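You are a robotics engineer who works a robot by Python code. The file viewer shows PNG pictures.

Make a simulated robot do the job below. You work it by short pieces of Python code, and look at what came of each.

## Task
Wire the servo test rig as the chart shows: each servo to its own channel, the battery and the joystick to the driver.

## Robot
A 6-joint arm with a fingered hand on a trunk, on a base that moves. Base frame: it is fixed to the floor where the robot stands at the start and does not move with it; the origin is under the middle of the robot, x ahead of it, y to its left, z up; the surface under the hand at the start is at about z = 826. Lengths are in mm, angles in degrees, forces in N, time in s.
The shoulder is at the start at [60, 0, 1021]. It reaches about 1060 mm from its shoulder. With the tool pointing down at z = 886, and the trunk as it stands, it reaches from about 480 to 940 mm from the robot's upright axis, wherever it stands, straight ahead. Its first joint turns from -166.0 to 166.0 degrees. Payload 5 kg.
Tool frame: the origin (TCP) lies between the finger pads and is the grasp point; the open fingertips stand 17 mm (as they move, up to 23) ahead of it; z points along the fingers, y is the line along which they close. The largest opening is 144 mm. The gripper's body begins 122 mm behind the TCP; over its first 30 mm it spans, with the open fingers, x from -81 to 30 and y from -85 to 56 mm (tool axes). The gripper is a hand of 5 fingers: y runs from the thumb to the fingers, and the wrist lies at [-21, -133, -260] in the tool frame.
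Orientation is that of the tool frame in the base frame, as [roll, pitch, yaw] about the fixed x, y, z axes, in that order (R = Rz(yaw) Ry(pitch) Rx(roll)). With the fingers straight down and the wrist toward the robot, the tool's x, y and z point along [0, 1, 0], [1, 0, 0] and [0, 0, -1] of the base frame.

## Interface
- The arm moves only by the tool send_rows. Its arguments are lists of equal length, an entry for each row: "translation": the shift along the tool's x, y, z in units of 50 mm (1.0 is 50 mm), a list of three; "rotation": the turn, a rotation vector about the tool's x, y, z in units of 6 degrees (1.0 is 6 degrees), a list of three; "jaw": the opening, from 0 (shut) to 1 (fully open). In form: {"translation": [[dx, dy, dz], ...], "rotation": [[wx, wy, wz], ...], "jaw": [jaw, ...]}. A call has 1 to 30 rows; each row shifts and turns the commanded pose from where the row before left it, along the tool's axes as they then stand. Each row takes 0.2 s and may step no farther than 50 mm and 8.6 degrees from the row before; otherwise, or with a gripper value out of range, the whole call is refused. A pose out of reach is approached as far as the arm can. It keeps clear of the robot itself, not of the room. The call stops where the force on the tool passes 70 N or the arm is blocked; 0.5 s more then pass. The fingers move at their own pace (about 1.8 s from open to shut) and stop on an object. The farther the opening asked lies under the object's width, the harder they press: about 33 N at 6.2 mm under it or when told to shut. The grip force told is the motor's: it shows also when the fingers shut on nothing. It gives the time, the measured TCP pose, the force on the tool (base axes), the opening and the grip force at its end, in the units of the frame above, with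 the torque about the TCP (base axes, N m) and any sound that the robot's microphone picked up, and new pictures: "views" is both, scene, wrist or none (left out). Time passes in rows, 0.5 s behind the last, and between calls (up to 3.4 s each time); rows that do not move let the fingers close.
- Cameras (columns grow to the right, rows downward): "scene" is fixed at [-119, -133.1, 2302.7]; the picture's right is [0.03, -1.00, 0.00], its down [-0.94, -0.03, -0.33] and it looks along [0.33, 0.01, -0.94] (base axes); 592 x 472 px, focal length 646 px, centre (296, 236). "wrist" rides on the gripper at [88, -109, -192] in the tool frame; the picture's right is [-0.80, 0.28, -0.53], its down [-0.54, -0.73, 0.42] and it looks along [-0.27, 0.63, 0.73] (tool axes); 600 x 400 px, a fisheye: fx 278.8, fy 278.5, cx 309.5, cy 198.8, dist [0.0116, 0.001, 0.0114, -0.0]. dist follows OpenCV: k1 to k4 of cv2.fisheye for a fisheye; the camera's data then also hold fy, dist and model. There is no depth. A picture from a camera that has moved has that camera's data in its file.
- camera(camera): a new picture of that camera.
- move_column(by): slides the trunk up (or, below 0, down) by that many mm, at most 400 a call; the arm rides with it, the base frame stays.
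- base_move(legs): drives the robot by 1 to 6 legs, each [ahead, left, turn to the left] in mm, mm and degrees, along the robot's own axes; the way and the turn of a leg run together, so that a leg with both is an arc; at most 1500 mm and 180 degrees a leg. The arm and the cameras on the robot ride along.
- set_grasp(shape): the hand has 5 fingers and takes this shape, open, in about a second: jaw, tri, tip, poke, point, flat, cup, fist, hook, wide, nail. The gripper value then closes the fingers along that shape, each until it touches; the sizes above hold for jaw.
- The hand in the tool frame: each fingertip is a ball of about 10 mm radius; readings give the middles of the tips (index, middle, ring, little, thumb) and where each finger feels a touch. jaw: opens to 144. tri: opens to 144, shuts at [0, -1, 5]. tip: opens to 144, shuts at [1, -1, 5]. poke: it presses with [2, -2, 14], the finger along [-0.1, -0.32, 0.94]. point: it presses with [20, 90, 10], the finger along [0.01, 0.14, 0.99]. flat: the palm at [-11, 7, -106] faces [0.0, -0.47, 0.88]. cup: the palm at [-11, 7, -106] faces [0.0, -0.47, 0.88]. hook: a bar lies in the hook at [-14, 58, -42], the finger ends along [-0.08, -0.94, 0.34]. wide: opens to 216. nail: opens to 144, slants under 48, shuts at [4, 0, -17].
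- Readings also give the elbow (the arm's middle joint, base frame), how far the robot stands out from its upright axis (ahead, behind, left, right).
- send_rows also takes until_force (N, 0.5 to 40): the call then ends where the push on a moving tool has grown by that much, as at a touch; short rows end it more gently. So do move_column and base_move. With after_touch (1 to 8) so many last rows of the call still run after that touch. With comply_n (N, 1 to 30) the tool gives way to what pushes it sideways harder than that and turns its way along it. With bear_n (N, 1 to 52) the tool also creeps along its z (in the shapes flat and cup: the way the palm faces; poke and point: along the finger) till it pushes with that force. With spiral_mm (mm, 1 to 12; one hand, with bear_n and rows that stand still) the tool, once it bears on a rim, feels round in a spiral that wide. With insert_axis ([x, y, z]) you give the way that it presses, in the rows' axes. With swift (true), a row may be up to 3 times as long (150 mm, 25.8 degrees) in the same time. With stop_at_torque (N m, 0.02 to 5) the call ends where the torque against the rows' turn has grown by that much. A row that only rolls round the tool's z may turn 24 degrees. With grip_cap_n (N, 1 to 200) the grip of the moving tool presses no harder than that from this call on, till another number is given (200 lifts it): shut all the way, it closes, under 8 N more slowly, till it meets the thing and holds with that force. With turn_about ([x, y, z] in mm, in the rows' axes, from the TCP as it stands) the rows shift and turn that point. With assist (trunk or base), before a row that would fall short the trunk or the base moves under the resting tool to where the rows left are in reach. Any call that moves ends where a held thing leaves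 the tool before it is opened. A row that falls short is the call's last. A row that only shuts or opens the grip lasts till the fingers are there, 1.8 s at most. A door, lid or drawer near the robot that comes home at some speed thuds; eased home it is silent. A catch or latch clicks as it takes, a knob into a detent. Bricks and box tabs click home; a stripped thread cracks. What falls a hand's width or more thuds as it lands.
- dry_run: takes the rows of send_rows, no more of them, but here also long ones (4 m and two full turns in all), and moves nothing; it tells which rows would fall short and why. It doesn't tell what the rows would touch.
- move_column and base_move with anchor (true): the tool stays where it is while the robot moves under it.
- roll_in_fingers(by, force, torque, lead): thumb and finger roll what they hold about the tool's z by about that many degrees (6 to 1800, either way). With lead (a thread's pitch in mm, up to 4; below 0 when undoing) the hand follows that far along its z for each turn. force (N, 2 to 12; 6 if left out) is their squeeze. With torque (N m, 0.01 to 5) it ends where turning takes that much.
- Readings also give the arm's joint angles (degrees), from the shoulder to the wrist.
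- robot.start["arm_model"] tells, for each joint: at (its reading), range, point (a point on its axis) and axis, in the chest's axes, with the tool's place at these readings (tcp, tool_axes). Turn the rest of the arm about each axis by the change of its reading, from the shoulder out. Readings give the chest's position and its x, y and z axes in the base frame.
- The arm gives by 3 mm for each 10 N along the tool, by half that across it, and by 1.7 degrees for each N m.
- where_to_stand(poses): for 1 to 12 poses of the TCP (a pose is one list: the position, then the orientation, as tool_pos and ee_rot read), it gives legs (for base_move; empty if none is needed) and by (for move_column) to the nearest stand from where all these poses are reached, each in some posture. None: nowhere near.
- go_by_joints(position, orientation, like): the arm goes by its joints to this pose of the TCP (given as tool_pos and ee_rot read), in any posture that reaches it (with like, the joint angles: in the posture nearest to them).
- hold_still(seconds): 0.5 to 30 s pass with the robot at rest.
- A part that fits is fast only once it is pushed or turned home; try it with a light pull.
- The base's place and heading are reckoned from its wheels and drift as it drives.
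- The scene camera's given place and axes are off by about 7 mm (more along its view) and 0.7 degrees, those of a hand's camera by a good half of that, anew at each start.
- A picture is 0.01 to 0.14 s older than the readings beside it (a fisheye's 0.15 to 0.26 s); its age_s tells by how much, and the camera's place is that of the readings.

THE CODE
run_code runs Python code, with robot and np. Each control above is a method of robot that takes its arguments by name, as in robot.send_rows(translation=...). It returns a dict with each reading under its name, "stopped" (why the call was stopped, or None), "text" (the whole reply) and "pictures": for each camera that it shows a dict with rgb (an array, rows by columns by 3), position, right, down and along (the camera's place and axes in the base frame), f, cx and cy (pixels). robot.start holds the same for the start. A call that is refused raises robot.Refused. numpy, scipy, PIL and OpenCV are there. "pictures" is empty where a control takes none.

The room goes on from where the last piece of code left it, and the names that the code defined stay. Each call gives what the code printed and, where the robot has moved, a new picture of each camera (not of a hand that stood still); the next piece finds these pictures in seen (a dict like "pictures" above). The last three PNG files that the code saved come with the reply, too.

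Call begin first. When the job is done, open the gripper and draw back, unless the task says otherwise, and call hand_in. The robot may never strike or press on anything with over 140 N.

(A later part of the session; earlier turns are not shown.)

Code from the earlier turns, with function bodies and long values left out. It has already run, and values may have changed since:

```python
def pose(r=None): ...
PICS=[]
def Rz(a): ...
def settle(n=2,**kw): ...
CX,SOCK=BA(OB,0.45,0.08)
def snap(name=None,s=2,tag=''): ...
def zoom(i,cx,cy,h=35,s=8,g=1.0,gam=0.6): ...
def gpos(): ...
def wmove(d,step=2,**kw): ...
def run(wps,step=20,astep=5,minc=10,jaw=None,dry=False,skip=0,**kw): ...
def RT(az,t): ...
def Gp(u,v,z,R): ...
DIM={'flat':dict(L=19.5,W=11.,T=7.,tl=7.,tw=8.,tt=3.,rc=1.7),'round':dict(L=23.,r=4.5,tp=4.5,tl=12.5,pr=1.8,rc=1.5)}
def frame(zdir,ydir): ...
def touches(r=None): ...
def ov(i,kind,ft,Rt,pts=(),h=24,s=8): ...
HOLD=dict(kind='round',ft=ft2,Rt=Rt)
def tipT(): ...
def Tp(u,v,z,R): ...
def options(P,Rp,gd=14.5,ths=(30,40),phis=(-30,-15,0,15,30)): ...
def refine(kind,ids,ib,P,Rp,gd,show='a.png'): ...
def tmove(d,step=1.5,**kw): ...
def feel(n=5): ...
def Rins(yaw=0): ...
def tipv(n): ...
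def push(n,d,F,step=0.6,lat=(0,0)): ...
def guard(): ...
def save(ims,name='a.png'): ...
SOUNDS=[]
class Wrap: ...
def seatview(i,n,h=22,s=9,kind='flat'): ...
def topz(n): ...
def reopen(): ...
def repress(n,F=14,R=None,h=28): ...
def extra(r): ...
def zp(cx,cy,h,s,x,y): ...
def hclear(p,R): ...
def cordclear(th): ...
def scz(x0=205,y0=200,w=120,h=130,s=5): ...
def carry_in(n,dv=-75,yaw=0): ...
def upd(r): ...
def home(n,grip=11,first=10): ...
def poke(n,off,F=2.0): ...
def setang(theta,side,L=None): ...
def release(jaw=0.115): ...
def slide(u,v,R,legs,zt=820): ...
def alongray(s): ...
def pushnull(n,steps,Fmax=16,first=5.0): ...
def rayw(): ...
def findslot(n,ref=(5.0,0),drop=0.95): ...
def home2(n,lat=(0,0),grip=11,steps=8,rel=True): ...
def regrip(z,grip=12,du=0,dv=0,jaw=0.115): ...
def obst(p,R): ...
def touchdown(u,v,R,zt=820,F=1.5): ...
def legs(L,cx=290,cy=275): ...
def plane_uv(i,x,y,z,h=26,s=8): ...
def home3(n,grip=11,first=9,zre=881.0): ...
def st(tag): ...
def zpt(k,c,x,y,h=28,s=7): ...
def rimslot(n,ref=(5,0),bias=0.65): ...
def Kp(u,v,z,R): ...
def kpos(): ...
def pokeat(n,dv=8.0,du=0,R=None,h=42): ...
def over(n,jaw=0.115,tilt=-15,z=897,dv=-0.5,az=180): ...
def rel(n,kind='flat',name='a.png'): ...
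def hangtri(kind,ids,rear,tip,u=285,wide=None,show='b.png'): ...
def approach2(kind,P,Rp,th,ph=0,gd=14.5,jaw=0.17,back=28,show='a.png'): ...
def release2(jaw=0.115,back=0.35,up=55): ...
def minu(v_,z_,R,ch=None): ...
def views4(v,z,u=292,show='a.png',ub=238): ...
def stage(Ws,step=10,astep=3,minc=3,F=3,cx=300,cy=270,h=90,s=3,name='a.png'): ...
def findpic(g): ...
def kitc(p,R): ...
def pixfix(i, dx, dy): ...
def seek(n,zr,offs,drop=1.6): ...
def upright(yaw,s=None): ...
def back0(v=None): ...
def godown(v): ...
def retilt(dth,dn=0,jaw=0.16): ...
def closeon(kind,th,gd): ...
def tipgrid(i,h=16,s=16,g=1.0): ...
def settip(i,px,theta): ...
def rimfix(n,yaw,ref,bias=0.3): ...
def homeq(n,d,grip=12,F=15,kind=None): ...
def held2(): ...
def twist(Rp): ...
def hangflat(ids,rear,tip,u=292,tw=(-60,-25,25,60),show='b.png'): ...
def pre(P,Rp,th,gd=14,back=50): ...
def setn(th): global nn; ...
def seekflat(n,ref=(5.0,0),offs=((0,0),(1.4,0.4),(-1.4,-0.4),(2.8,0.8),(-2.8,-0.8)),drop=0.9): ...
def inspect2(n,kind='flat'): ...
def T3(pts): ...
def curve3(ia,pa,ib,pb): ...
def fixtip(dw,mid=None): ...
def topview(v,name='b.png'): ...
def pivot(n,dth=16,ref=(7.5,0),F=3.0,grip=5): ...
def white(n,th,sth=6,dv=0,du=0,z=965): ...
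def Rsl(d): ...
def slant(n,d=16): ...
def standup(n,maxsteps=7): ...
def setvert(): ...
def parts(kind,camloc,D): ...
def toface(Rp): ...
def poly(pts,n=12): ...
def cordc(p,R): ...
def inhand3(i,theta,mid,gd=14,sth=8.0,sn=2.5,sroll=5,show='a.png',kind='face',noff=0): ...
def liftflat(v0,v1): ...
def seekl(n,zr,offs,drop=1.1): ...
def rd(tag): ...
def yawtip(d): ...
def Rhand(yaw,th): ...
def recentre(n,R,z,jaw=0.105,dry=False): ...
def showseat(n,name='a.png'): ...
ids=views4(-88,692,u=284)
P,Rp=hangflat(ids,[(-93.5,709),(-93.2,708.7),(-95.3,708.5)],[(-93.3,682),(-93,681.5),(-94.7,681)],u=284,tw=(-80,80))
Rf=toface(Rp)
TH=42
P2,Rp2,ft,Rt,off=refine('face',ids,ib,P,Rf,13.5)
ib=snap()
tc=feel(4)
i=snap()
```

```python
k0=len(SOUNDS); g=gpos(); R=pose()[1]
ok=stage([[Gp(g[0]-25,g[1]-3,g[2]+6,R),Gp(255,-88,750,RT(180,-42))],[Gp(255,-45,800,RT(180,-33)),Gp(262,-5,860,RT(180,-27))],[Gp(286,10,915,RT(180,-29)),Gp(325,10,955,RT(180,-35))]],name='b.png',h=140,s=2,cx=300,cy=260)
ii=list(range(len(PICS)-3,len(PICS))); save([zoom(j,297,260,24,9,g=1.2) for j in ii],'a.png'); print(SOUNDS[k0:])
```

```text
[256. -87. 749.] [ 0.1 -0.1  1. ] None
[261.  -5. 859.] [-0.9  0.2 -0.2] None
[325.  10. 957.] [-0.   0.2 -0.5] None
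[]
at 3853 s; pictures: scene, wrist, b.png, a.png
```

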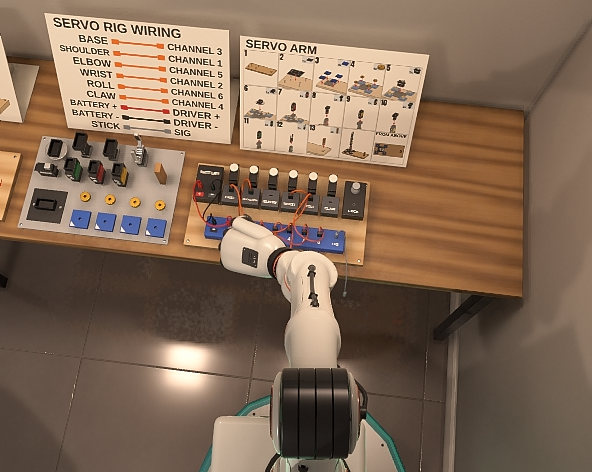

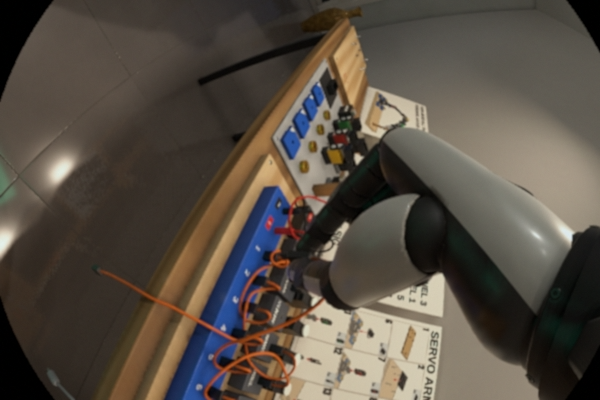

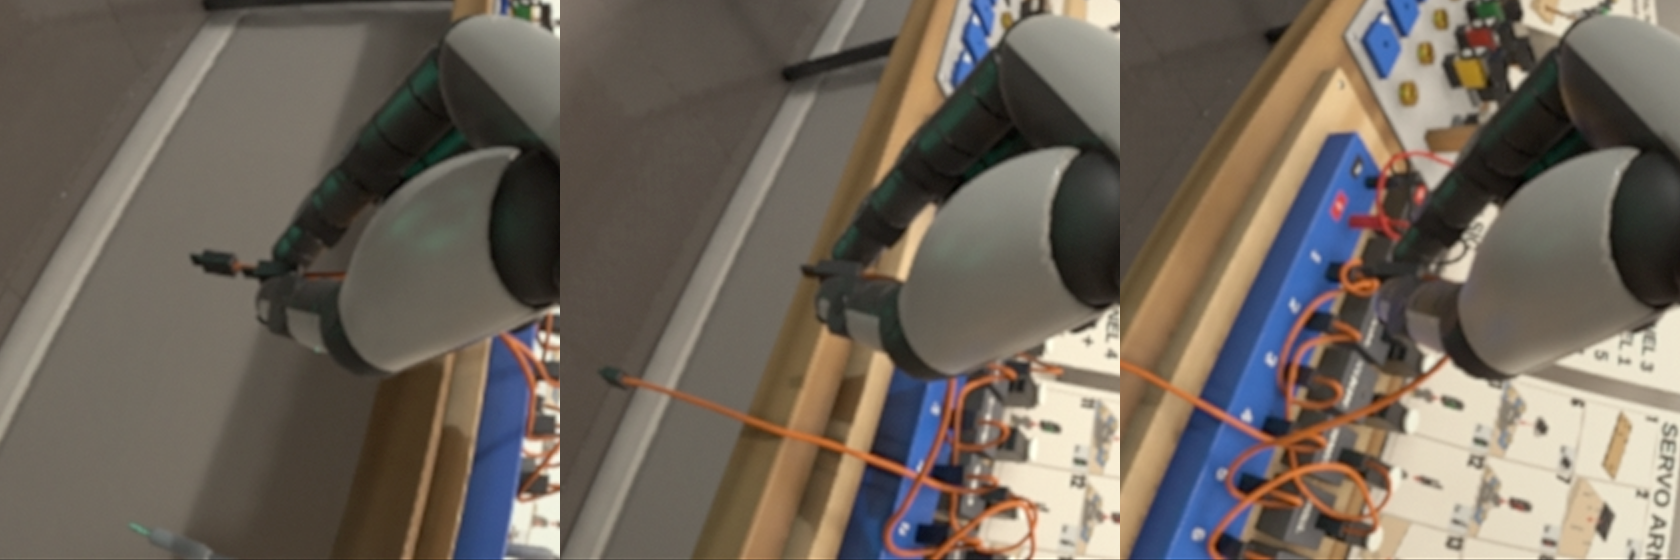

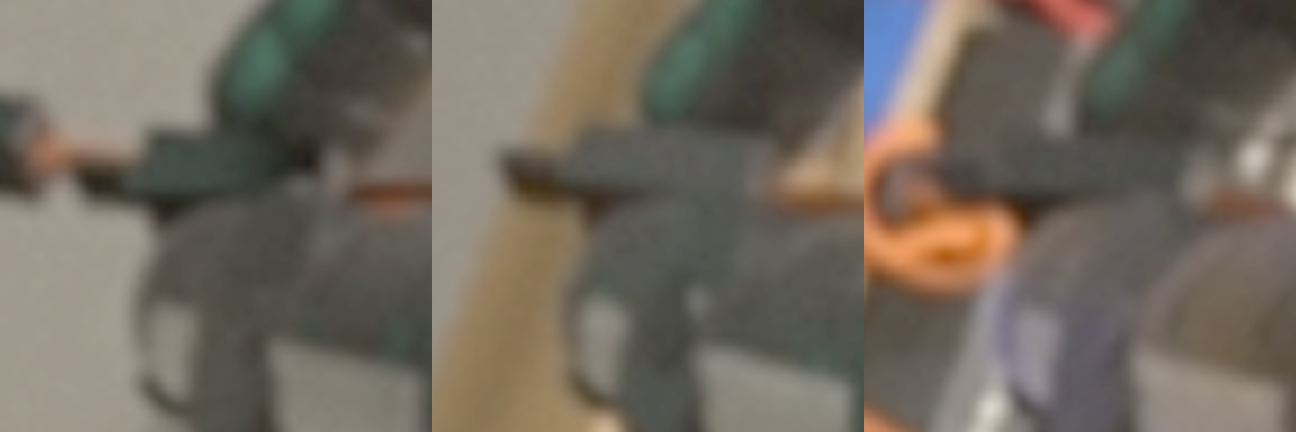

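```python
n='ELBOW'; s_=SOCK[n]; R=Rins(-90)
Ws=[[Gp(390,20,970,RT(180,-48)),Gp(425,15,970,Rz(-15)@RT(180,-53))],[Gp(450,10,968,Rz(-40)@RT(180,-54)),Gp(465,5,965,Rz(-65)@RT(180,-53))],[Tp(s_[0],s_[1],s_[2]+70,R)]]
run(sum(Ws,[])+[Tp(s_[0],s_[1],s_[2]+3,R)],dry=True)
ok=stage(Ws,name='b.png',h=130,s=2,cx=300,cy=260,minc=0)
ii=list(range(len(PICS)-3,len(PICS))); save([zoom(j,297,260,24,9,g=1.2) for j in ii],'a.png'); print(SOUNDS[k0:]); tc=feel(3)
```

```text
31 E 0.0 dq 10.0 {'table': (56, 1, 30), 'rwall': (423, 21, 0), 'bwall': (294, 10, 26), 'chart': (128, 2, 30), 'rig': (1, 1, 30), 'kit': (43, 19, 30)}
[[ -2.  11. 138. -69. -39.   4.]
 [ -5.  17. 135. -37. -42. -27.]
 [-15.  20. 133.  12. -40. -57.]
 [-25.  26. 123.  60. -44. -80.]
 [-30.  34. 108.  98. -56. -94.]
 [-31.  44.  92. 122. -73. -87.]
 [-30.  53.  86. 124. -75. -80.]] [-30.  53.  86. 124. -75. -80.]
[426.  14. 969.] [-0.3  0.1  0.5] None
[462.   7. 965.] [-0.9 -0.2 -0.6] None
[474.  -5. 955.] [ 0.4  0.3 -0.6] None
[]
touch [ 1.13  3.03  4.53  0.87 -4.83  3.9 ] tips [  1.9  10.    6.3   0.3 -13.9   3.9] rel [-0.77 -6.97 -1.77  0.57  9.07  0.  ] w 4.7 g 7.2
at 3868 s; pictures: scene, wrist, b.png, a.png
```

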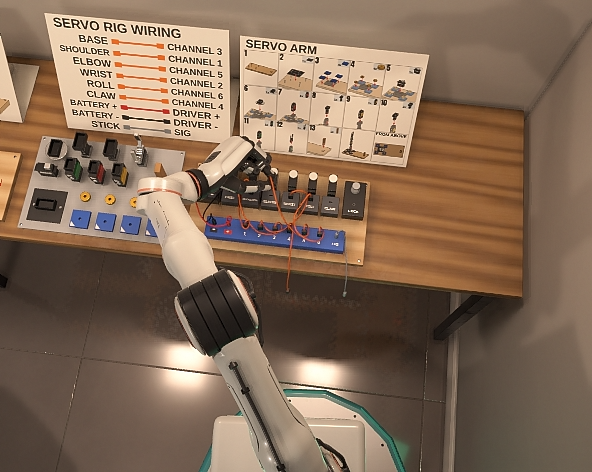

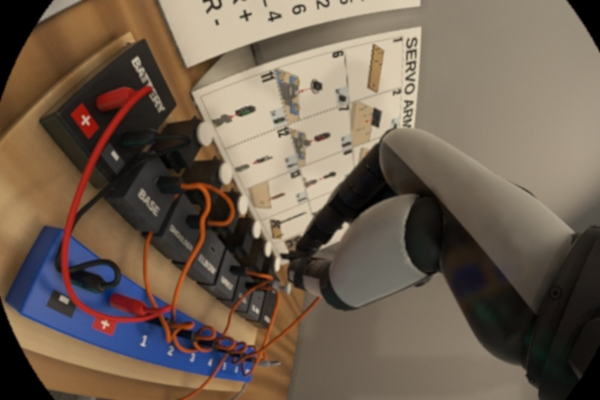

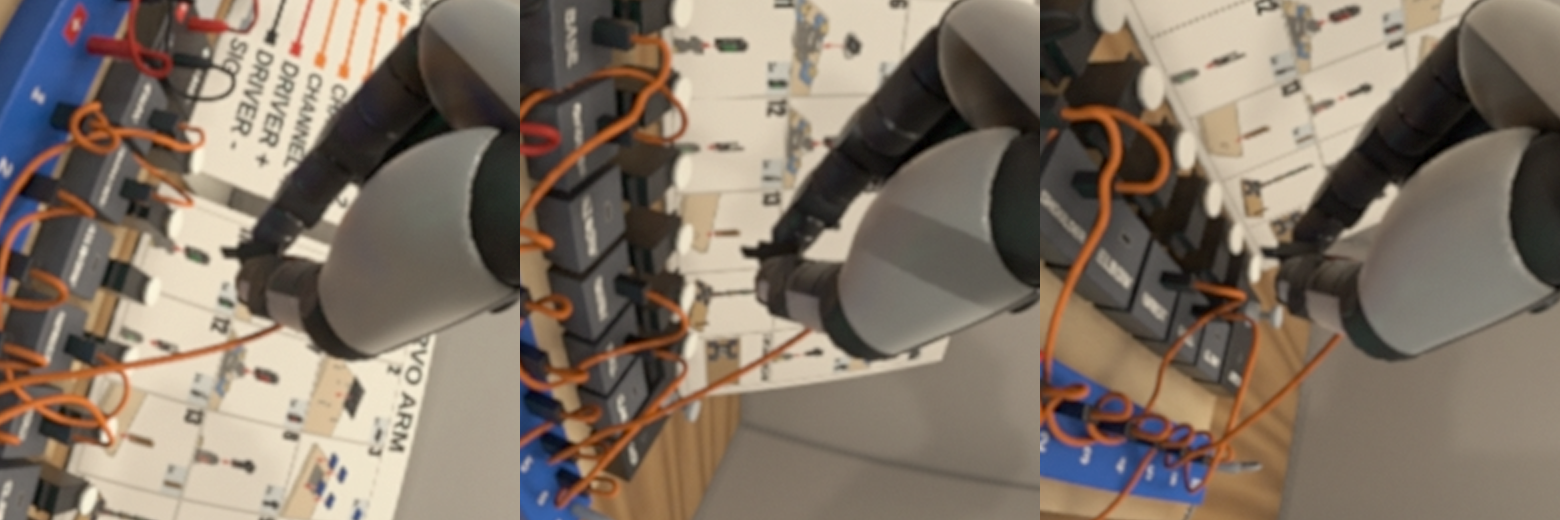

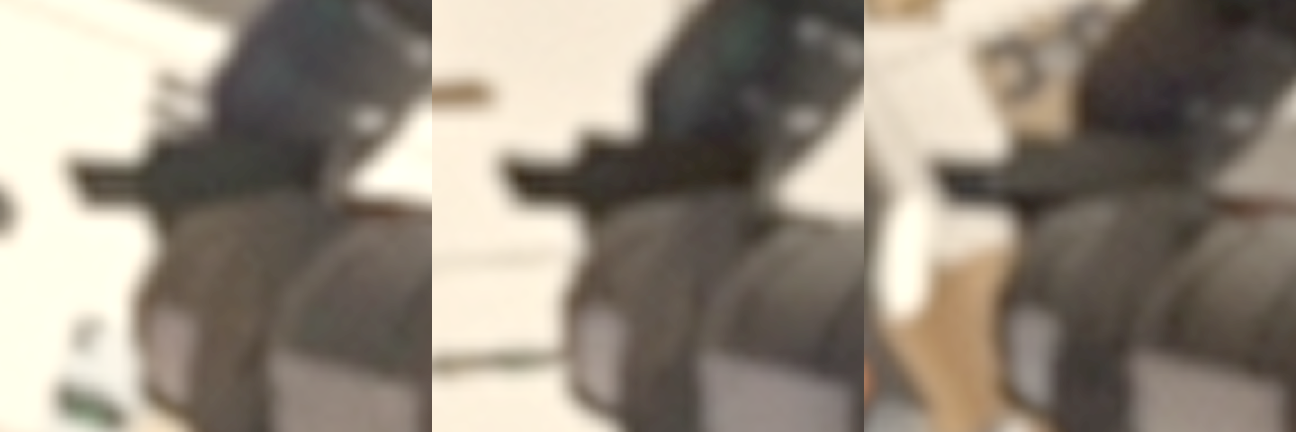

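```python
iw=len(PICS)-2
inhand3(iw,45,tc[0].mean(0),gd=13.5,sth=5,sn=1.5,show='c.png'); R=Rins(-90); print(kitc(*Tp(s_[0],s_[1],s_[2]-9,R)))
ok=stage([[Tp(s_[0]-3,s_[1]-2,s_[2]+30,R)],[Tp(s_[0]-4,s_[1]-2,s_[2]+8,R)]],step=6,h=55,s=5,cx=280,cy=255,minc=-20)
if ok: zr=rimfix(n,-90,(-5,-2),bias=0.3); print(zr)
```

```text
in hand: theta 45.3 side -9.5 gd 12.8 noff -3.0 roll -7.9 tip [17.43 -4.1  16.2 ] err 13.6
(93, 19)
[473.  -9. 913.] [ 0.9 -0.3  0.1] None
[469.  -7. 893.] [-0.2  0.8 -0.5] None
aligned [-5.44 -1.44  2.44] 6
poke (-5, -2) -> [-5.15 -1.75  0.87] 7 F [-0.19  0.55  1.46] z0 1.09 
ray [ 0.38 -0.87 -0.31] s 2.5
theta 39.7 side -6.0 gd 13.7 tip [16.69 -2.99 18.37]
turn 6.6
[-0.27 -0.01 -0.11] [[0.1, 2.1, 5.2], None, None, None, [0.7, -4.4, 3.5]]
1.0872823806178136
at 3881 s; pictures: scene, wrist, c.png, a.png, b.png
```

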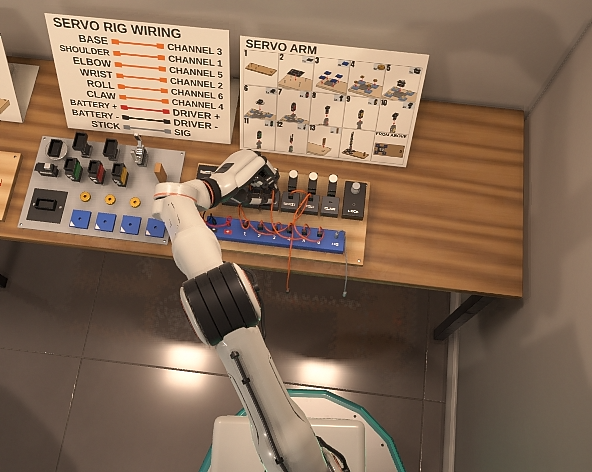

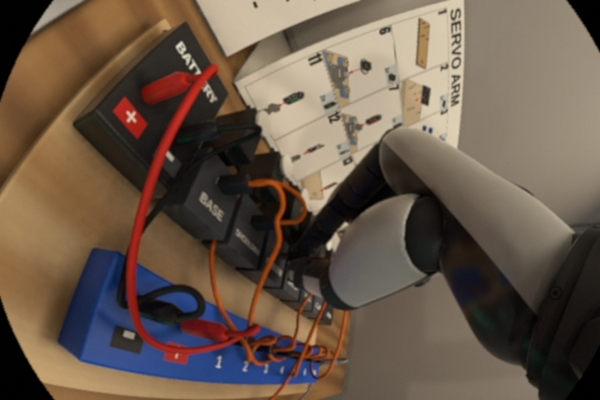

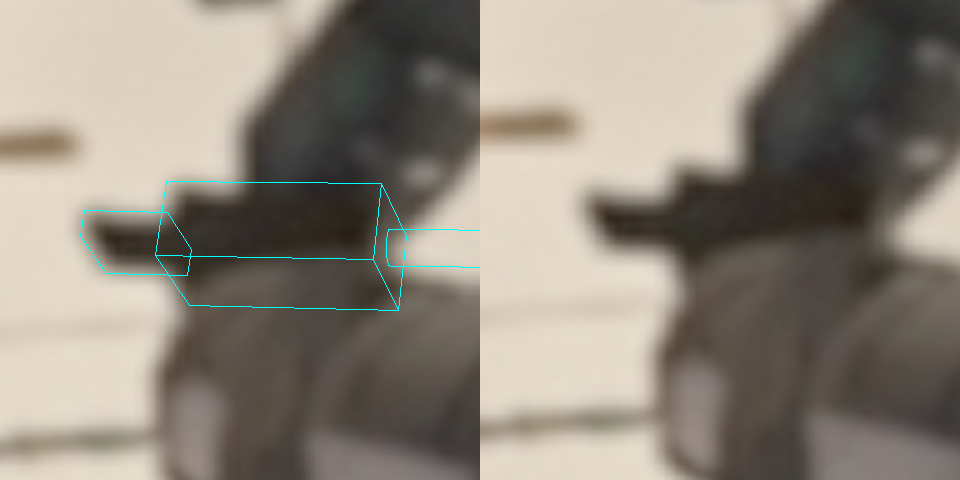

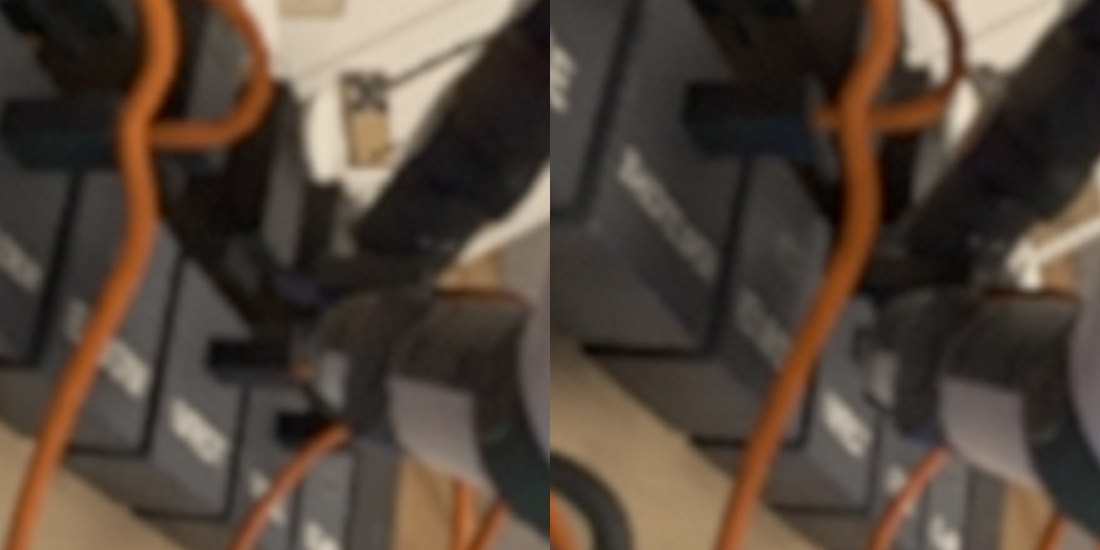

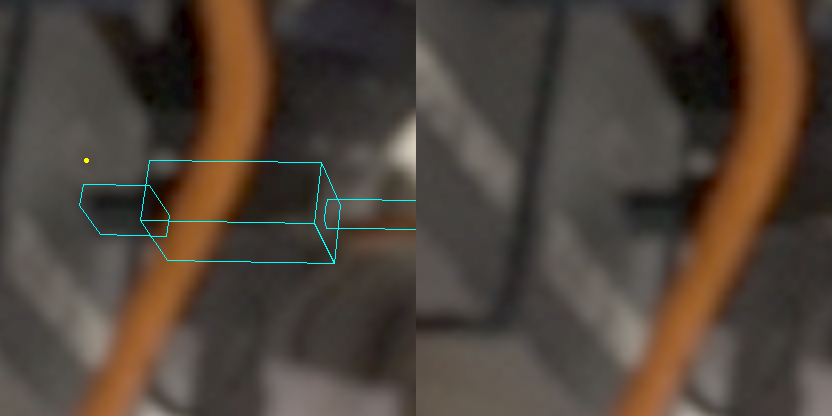

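```python
def setmodel(th,side,roll,tip=None,gd=13.5):
    tip=tipT() if tip is None else np.array(tip,float)
    a=np.array([np.sin(np.radians(th)),np.tan(np.radians(side)),np.cos(np.radians(th))]); a/=np.linalg.norm(a)
    nv=np.array([-a[2],0,a[0]]); nv/=np.linalg.norm(nv); y=np.cross(nv,a); y*=np.sign(y[1])
    Rt=frame(a,y*np.cos(np.radians(roll))+nv*np.sin(np.radians(roll))); ft=tip-a*DIM[HOLD['kind']]['tl']
    HOLD.update(Rt=Rt,ft=ft,mid=ft-a*gd); print('mid',HOLD['mid'],'roll %.1f'%np.degrees(Rt[:,1]@nv))
setmodel(45,-6,-4); upright(-90)
found=seekl(n,0.3,[(0,0),(-1.0,0.3),(1.0,0.3)],drop=1.0); print(found)
```

```text
mid [ 1.85 -0.78  3.53] roll -4.0
turn 6.9
[-0.26 -0.11 -0.18] [[1.3, 2.5, 5.2], None, None, None, [0.3, -4.6, 4.7]]
poke (0, 0) -> [-0.39  0.82 -1.11] 11 F [ 0.58 -0.35  1.48] z0 -0.89 
True
at 3888 s; pictures: scene, wrist, a.png
```

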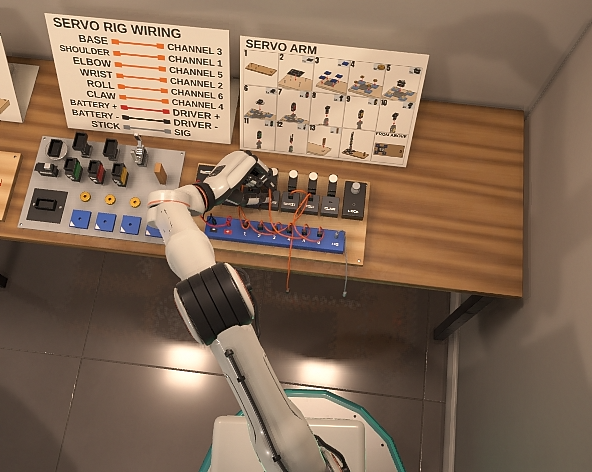

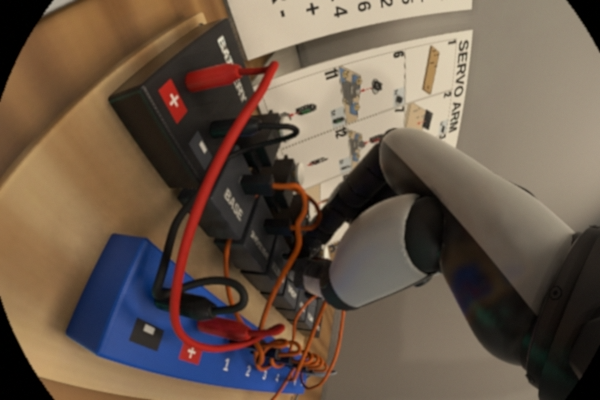

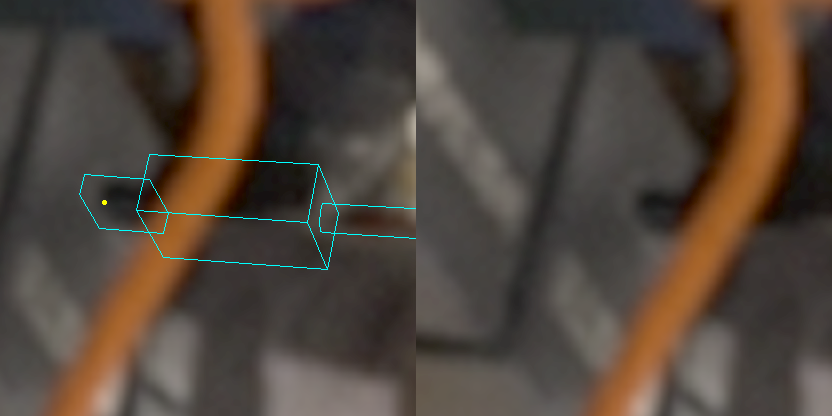

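```python
ia=len(PICS)-1; t,f,i=push(n,2,3,lat=(0.4,-0.3)); settle(2,jaw=0,grip_cap_n=9); t,f,ib=push(n,3.5,6,lat=np.clip(f[:2]*0.5,-.5,.5))
save([zoom(j,292,256,24,10,g=2.2) for j in (ia,i,ib)])
```

```text
push 2 3 -> [-0.    0.22 -1.51] 11 F [ 0.06 -0.07  2.92] free [1.0, 3.3, 4.7] [-0.4, -5.3, 4.0]
push 3.5 6 -> [-0.08  0.58 -3.46] 11 F [ 0.34 -0.29  6.06] free [0.8, 3.4, 4.4] [-0.6, -5.1, 3.5]
at 3892 s; pictures: scene, wrist, a.png
```

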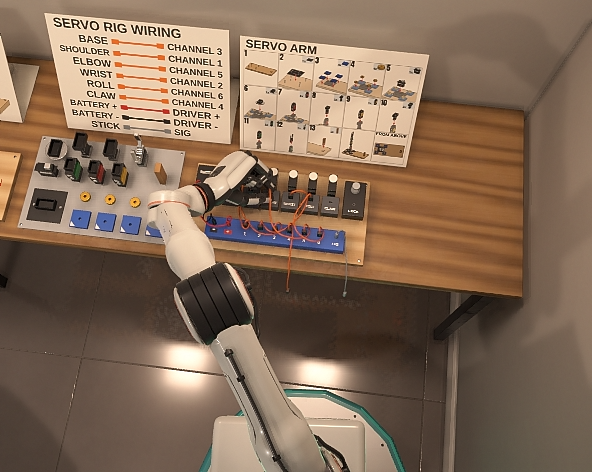

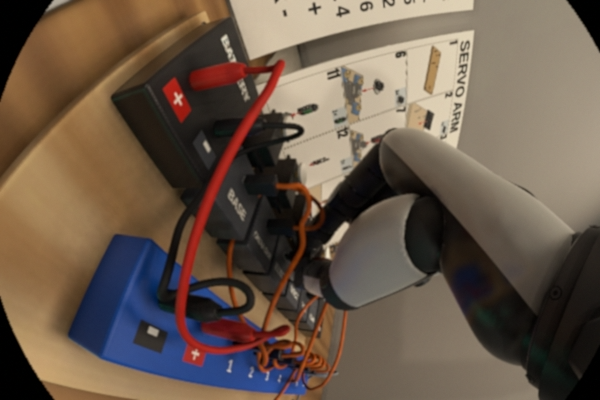

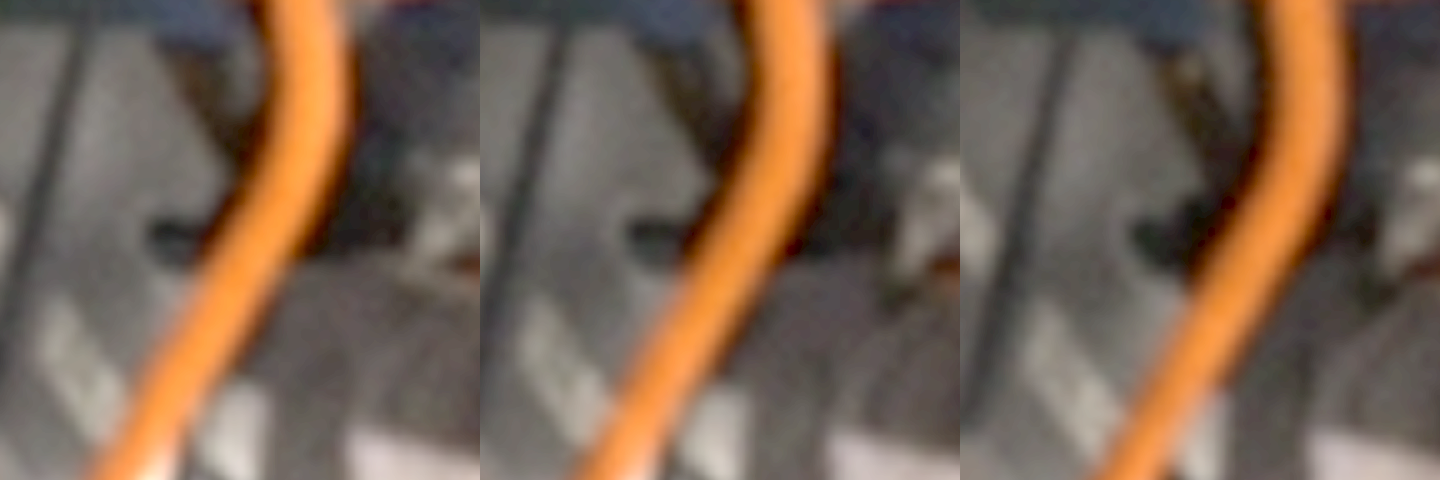

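```python
ia=ib; settle(1,jaw=0,grip_cap_n=11); r=wmove([0.2,0,-8],step=1.75,until_force=10); f=st('push'); t,i,k=tipv(n); print(t,SOUNDS[k0:])
save([zoom(j,292,256,24,10,g=2.2) for j in (ia,i)])
```

```text
>> heard: snap
push [473.69  -2.36 874.22] [-0.9   0.94 10.45] [-0.2, 4.2, 4.3] [1.1, -8.5, 7.6] [(3894.5, 'heard: snap')]
[ 0.97  0.93 -8.86] [(3894.5, 'heard: snap')]
at 3895 s; pictures: scene, wrist, a.png
```

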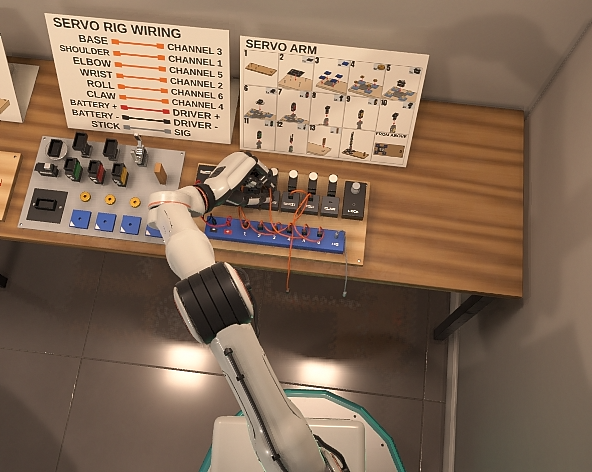

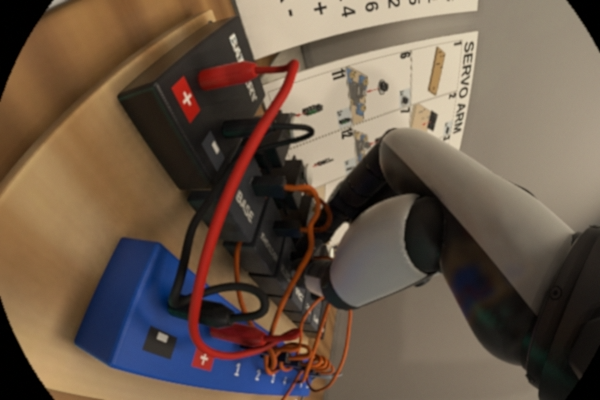

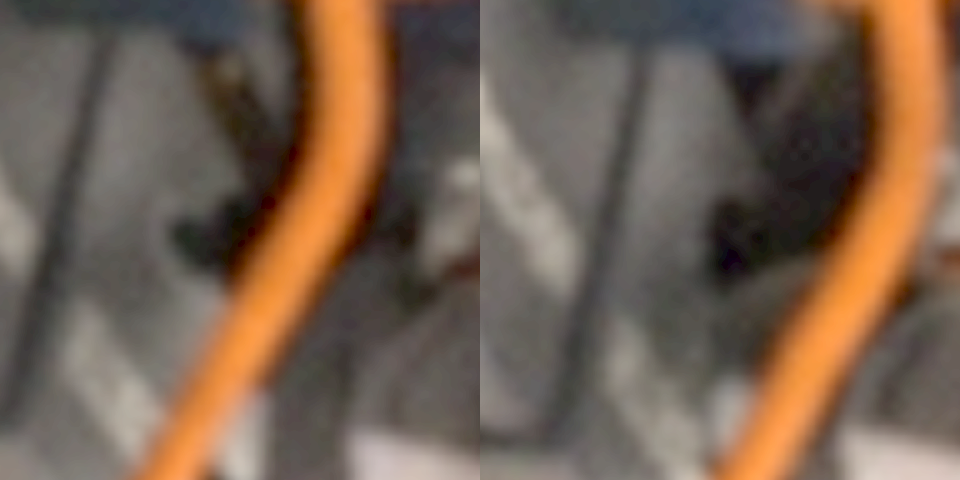

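```python
k0=len(SOUNDS)
ok=release2(jaw=0.10,back=0.3,up=60); print(ok,gpos(),SOUNDS[k0:],touches()); i=snap(); save([zoom(i,290,260,90,4)],'a.png')
if ok: back0(-40); i=topview(-40,'b.png'); i=topview(-130,'c.png'); print(SOUNDS[k0:])
```

```text
>> stopped in row 4: the held thing left the tool; the commanded pose is now the measured one
release stopped [ 0.05 -0.21 -0.07] None
False [474.13  -3.01 882.21] [] None
at 3902 s; pictures: scene, wrist, a.png
```

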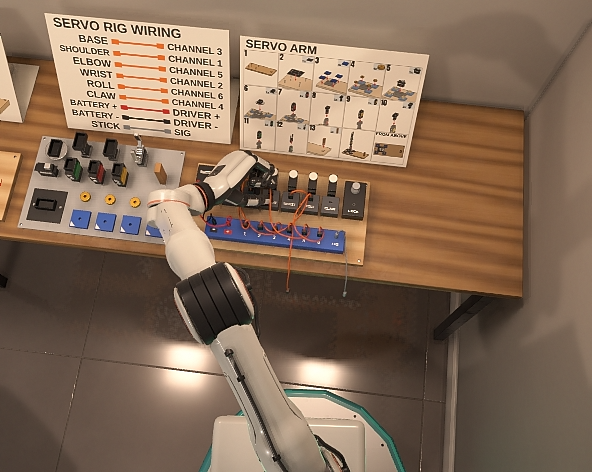

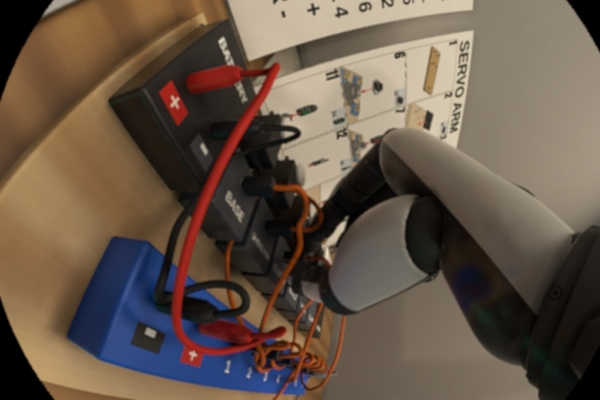

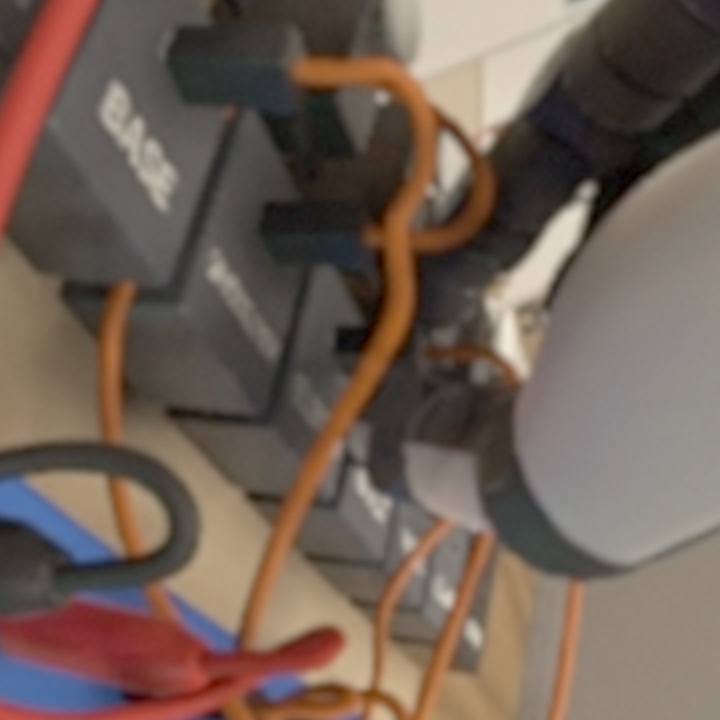

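```python
ok=release2(jaw=0.10,back=0.3,up=55); print(ok,gpos(),SOUNDS[k0:],touches()); i=snap(); save([zoom(i,290,260,90,4)],'a.png')
if ok: back0(-40); i=topview(-40,'b.png'); i=topview(-130,'c.png'); print(SOUNDS[k0:])
```

```text
True [471.82  13.34 938.42] [] None
[]
at 3919 s; pictures: scene, wrist, a.png, b.png, c.png
```

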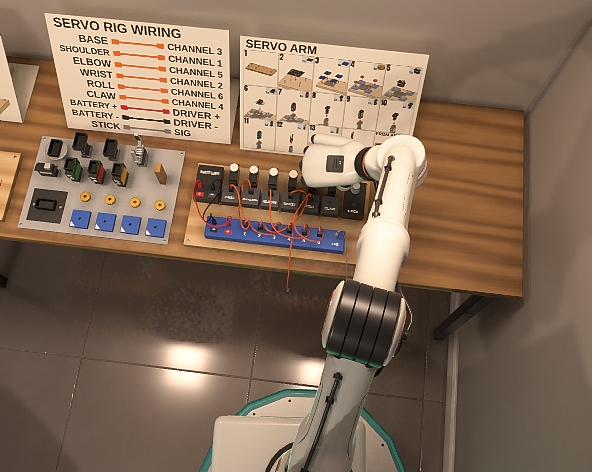

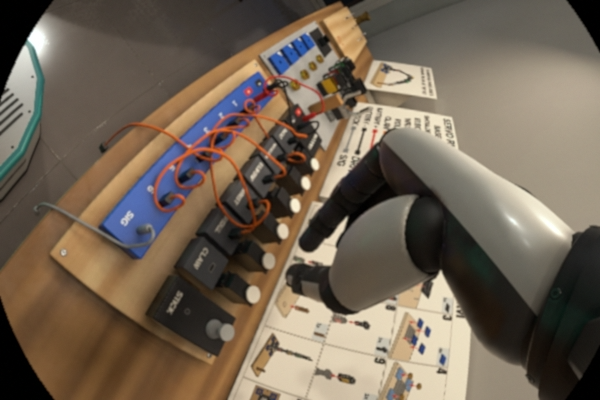

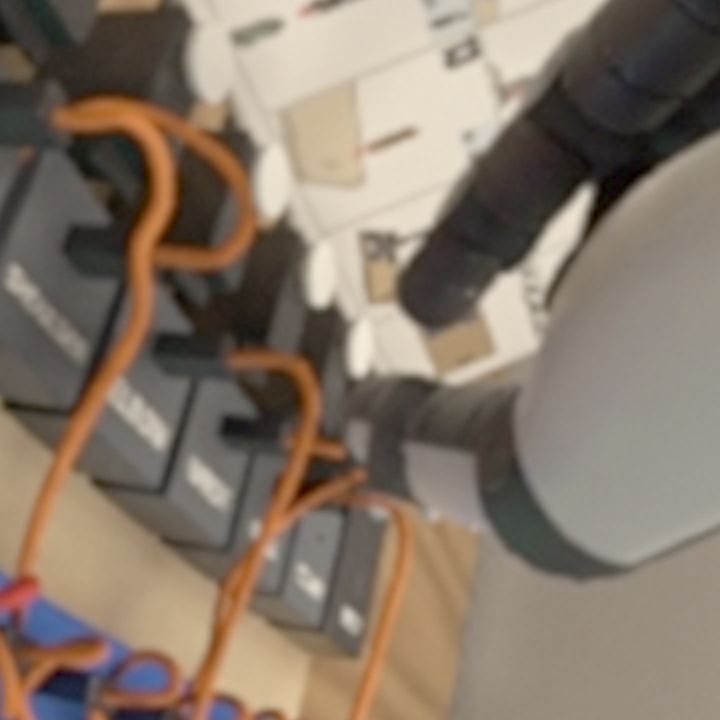

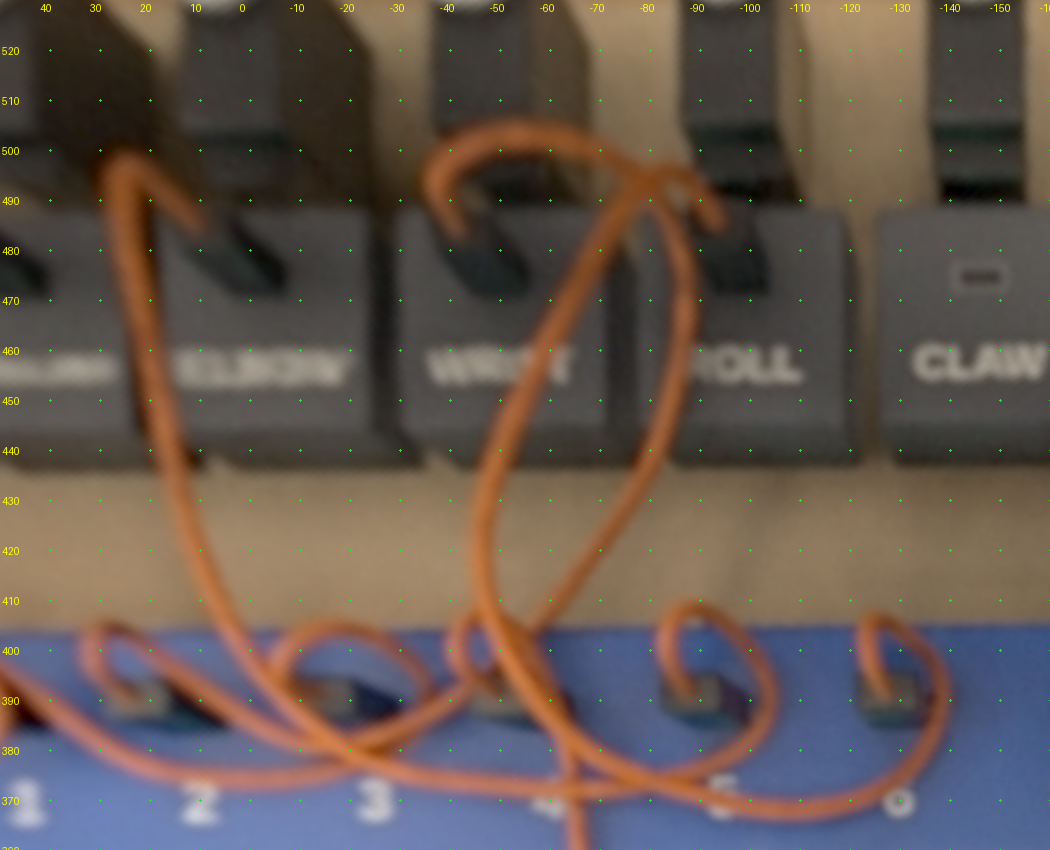

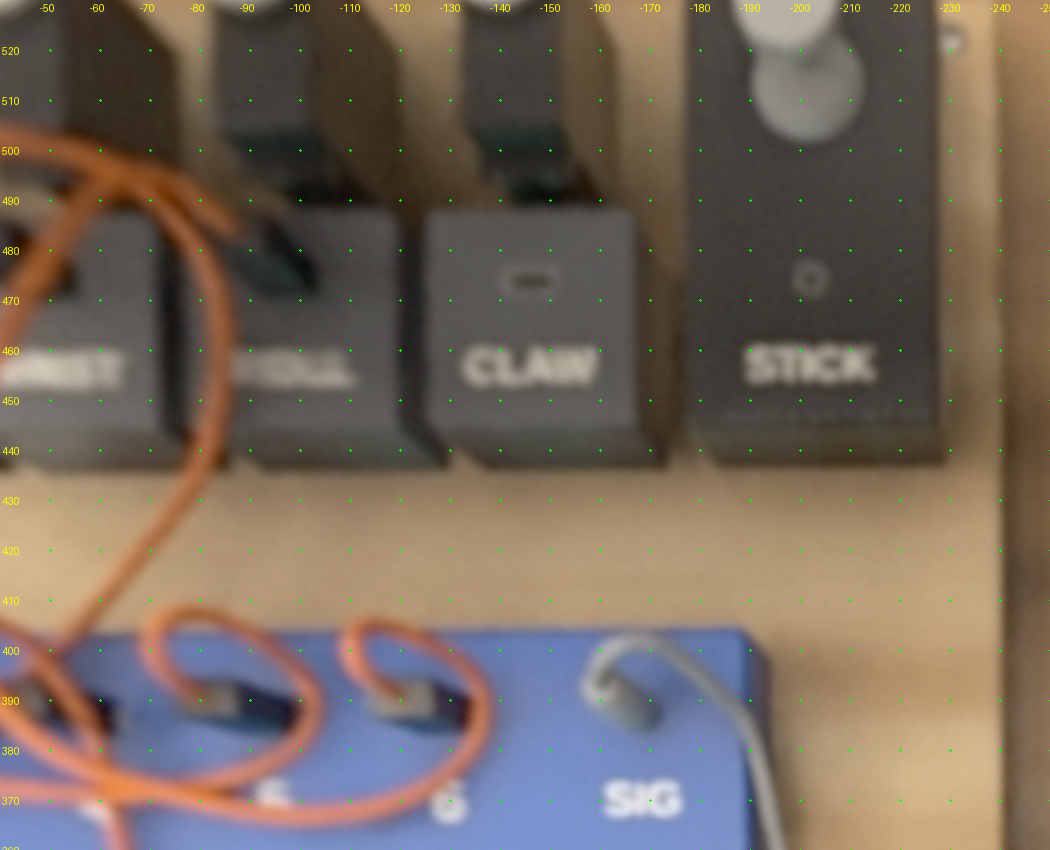

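```python
godown(5); ids=views4(-66,690,u=286); print(ids)
```

```text
[1132, 1133, 1134]
at 3930 s; pictures: scene, wrist, a.png
```

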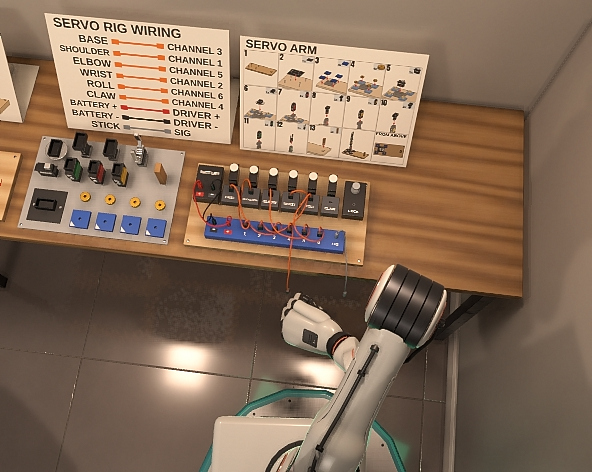

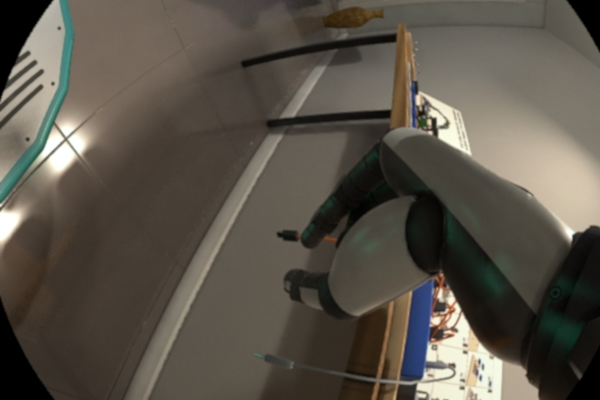

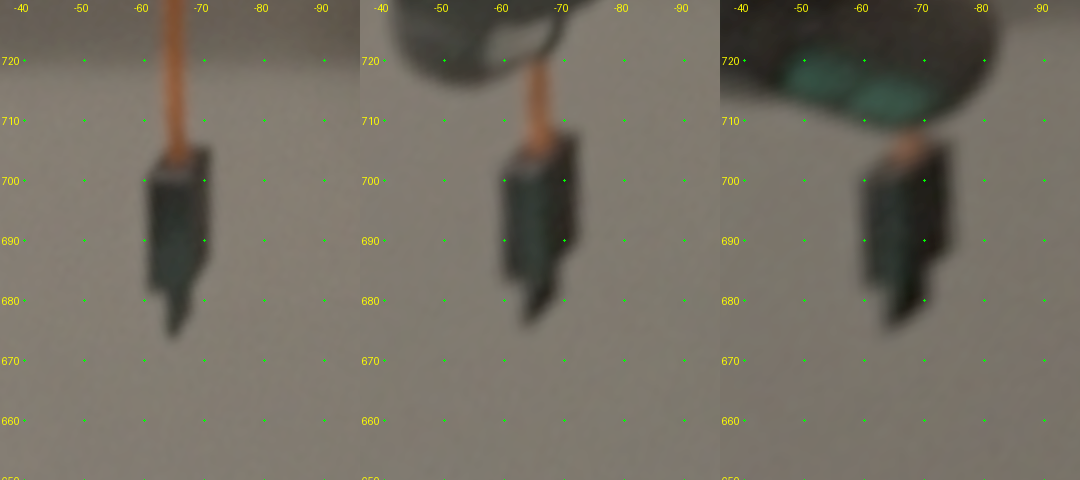

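```python
P,Rp=hangflat(ids,[(-65.7,703),(-66,705),(-67.3,704)],[(-65.3,676),(-65.5,678),(-66.3,677)],u=286,tw=(-80,80),show='c.png')
Rf=toface(Rp); options(P,Rf,gd=13.5,ths=(40,42),phis=(0,))
TH=41; setn(TH); pre(P,Rf,TH); ia,ib=approach2('face',P,Rf,TH,gd=13.5,jaw=0.15,show='b.png'); P2,Rp2,ft,Rt,off=refine('face',ids,ib,P,Rf,13.5)
```

```text
rear [289.2  -64.96 702.21] [0.9, 0.8, 0.1] tip [288.04 -64.8  675.62] [0.8, 0.7, 0.1] len 26.6
-80 front [288.8  -65.66 683.59] axis [ 0.03 -0.01 -1.  ] wide [ 0.98 -0.22  0.03] twist 77 err 5.76
80 front [288.81 -65.66 683.58] axis [ 0.03 -0.01 -1.  ] wide [-0.98  0.22 -0.03] twist 77 err 5.76
40 0 z [ 0.67 -0.08 -0.74] q [  8.  63. 133. -12. -84. -38.] e 0 0 (7, 14) (393, 21)
42 0 z [ 0.69 -0.08 -0.72] q [  8.  64. 133.  -9. -87. -39.] e 0 0 (11, 14) (395, 21)
off [2.01 0.49 0.39] None
front [288.52 -65.78 684.02] axis [ 0.05 -0.02 -1.  ] wide [ 0.13  0.99 -0.01] err 7.1
grip point off [ 1.36  0.08 -0.09] axis [ 0.65 -0.12  0.75] wide [0.17 0.99 0.01] err 5.4
at 3936 s; pictures: scene, wrist, c.png, b.png, a.png
```

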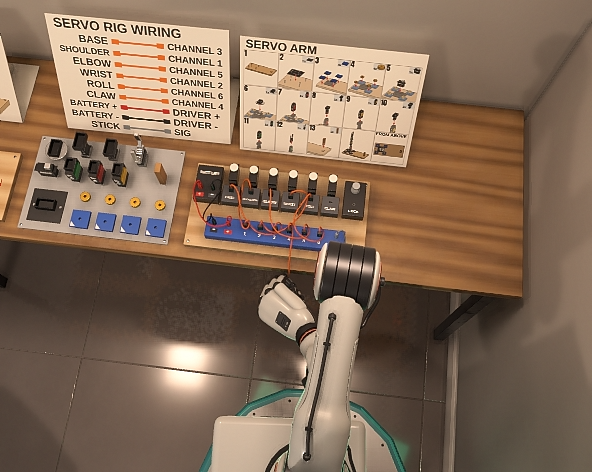

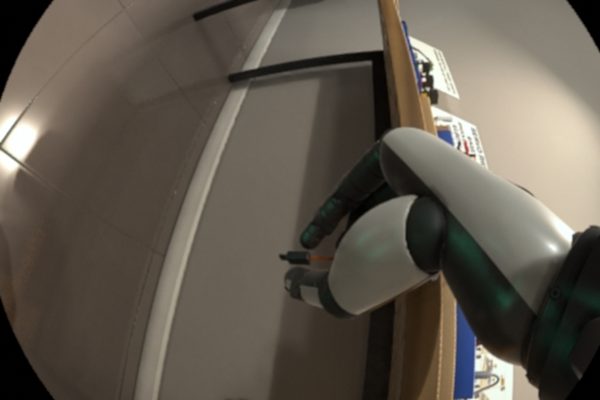

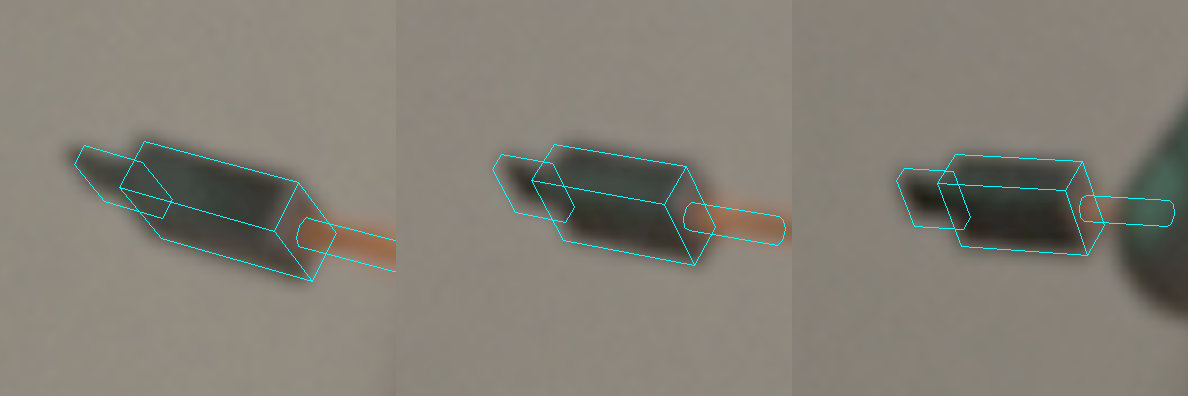

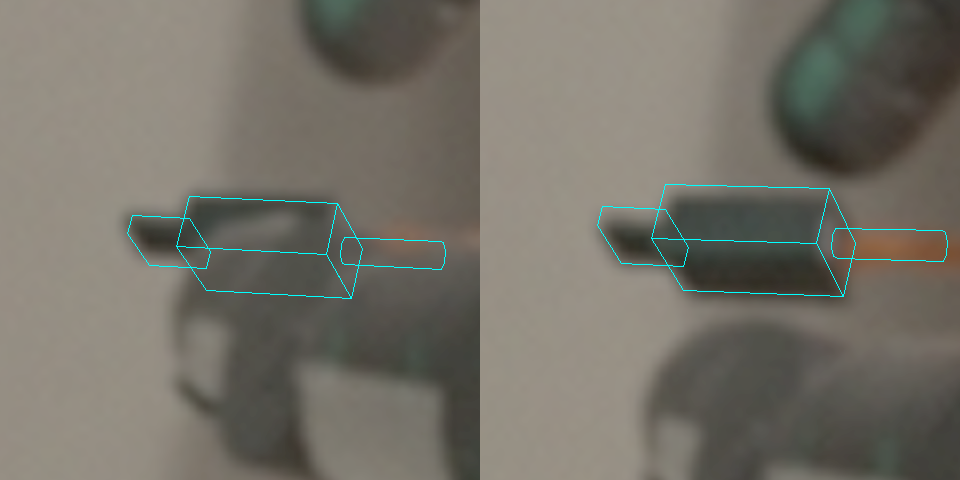

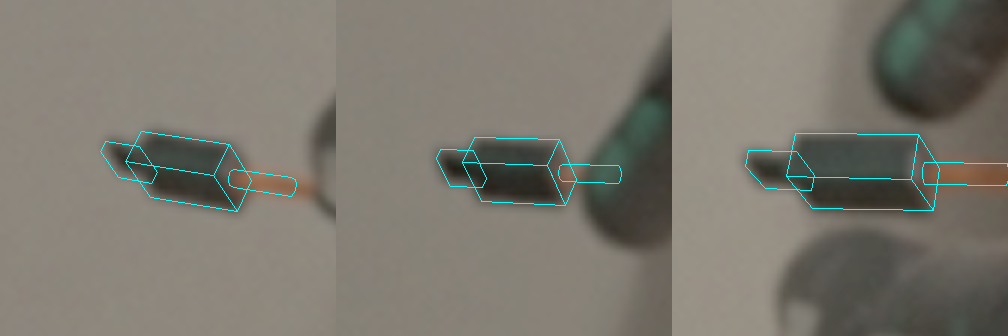

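```python
tmove(off*0.6); settle(3); ib=snap(); settle(6,jaw=0,grip_cap_n=7); tc=feel(4); i=snap()
inhand3(i,42,tc[0].mean(0),gd=13.5,sth=4,sn=1.2,show=None); H0=dict(HOLD); save([zoom(ib,297,255,28,9,g=1.3),ov(i,'face',HOLD['ft'],HOLD['Rt'],h=28,s=9),zoom(i,297,255,28,9,g=1.3)])
```

```text
touch [ 1.17  2.3   6.12  0.97 -5.78  5.03] tips [  2.3  10.8   6.5  -0.4 -15.3   4.4] rel [-1.12 -8.5  -0.38  1.38  9.53  0.62] w 0.9 g 6.4
in hand: theta 42.1 side -9.9 gd 13.5 noff -0.6 roll -4.2 tip [15.5  -5.38 20.57] err 12.7
at 3942 s; pictures: scene, wrist, a.png
```

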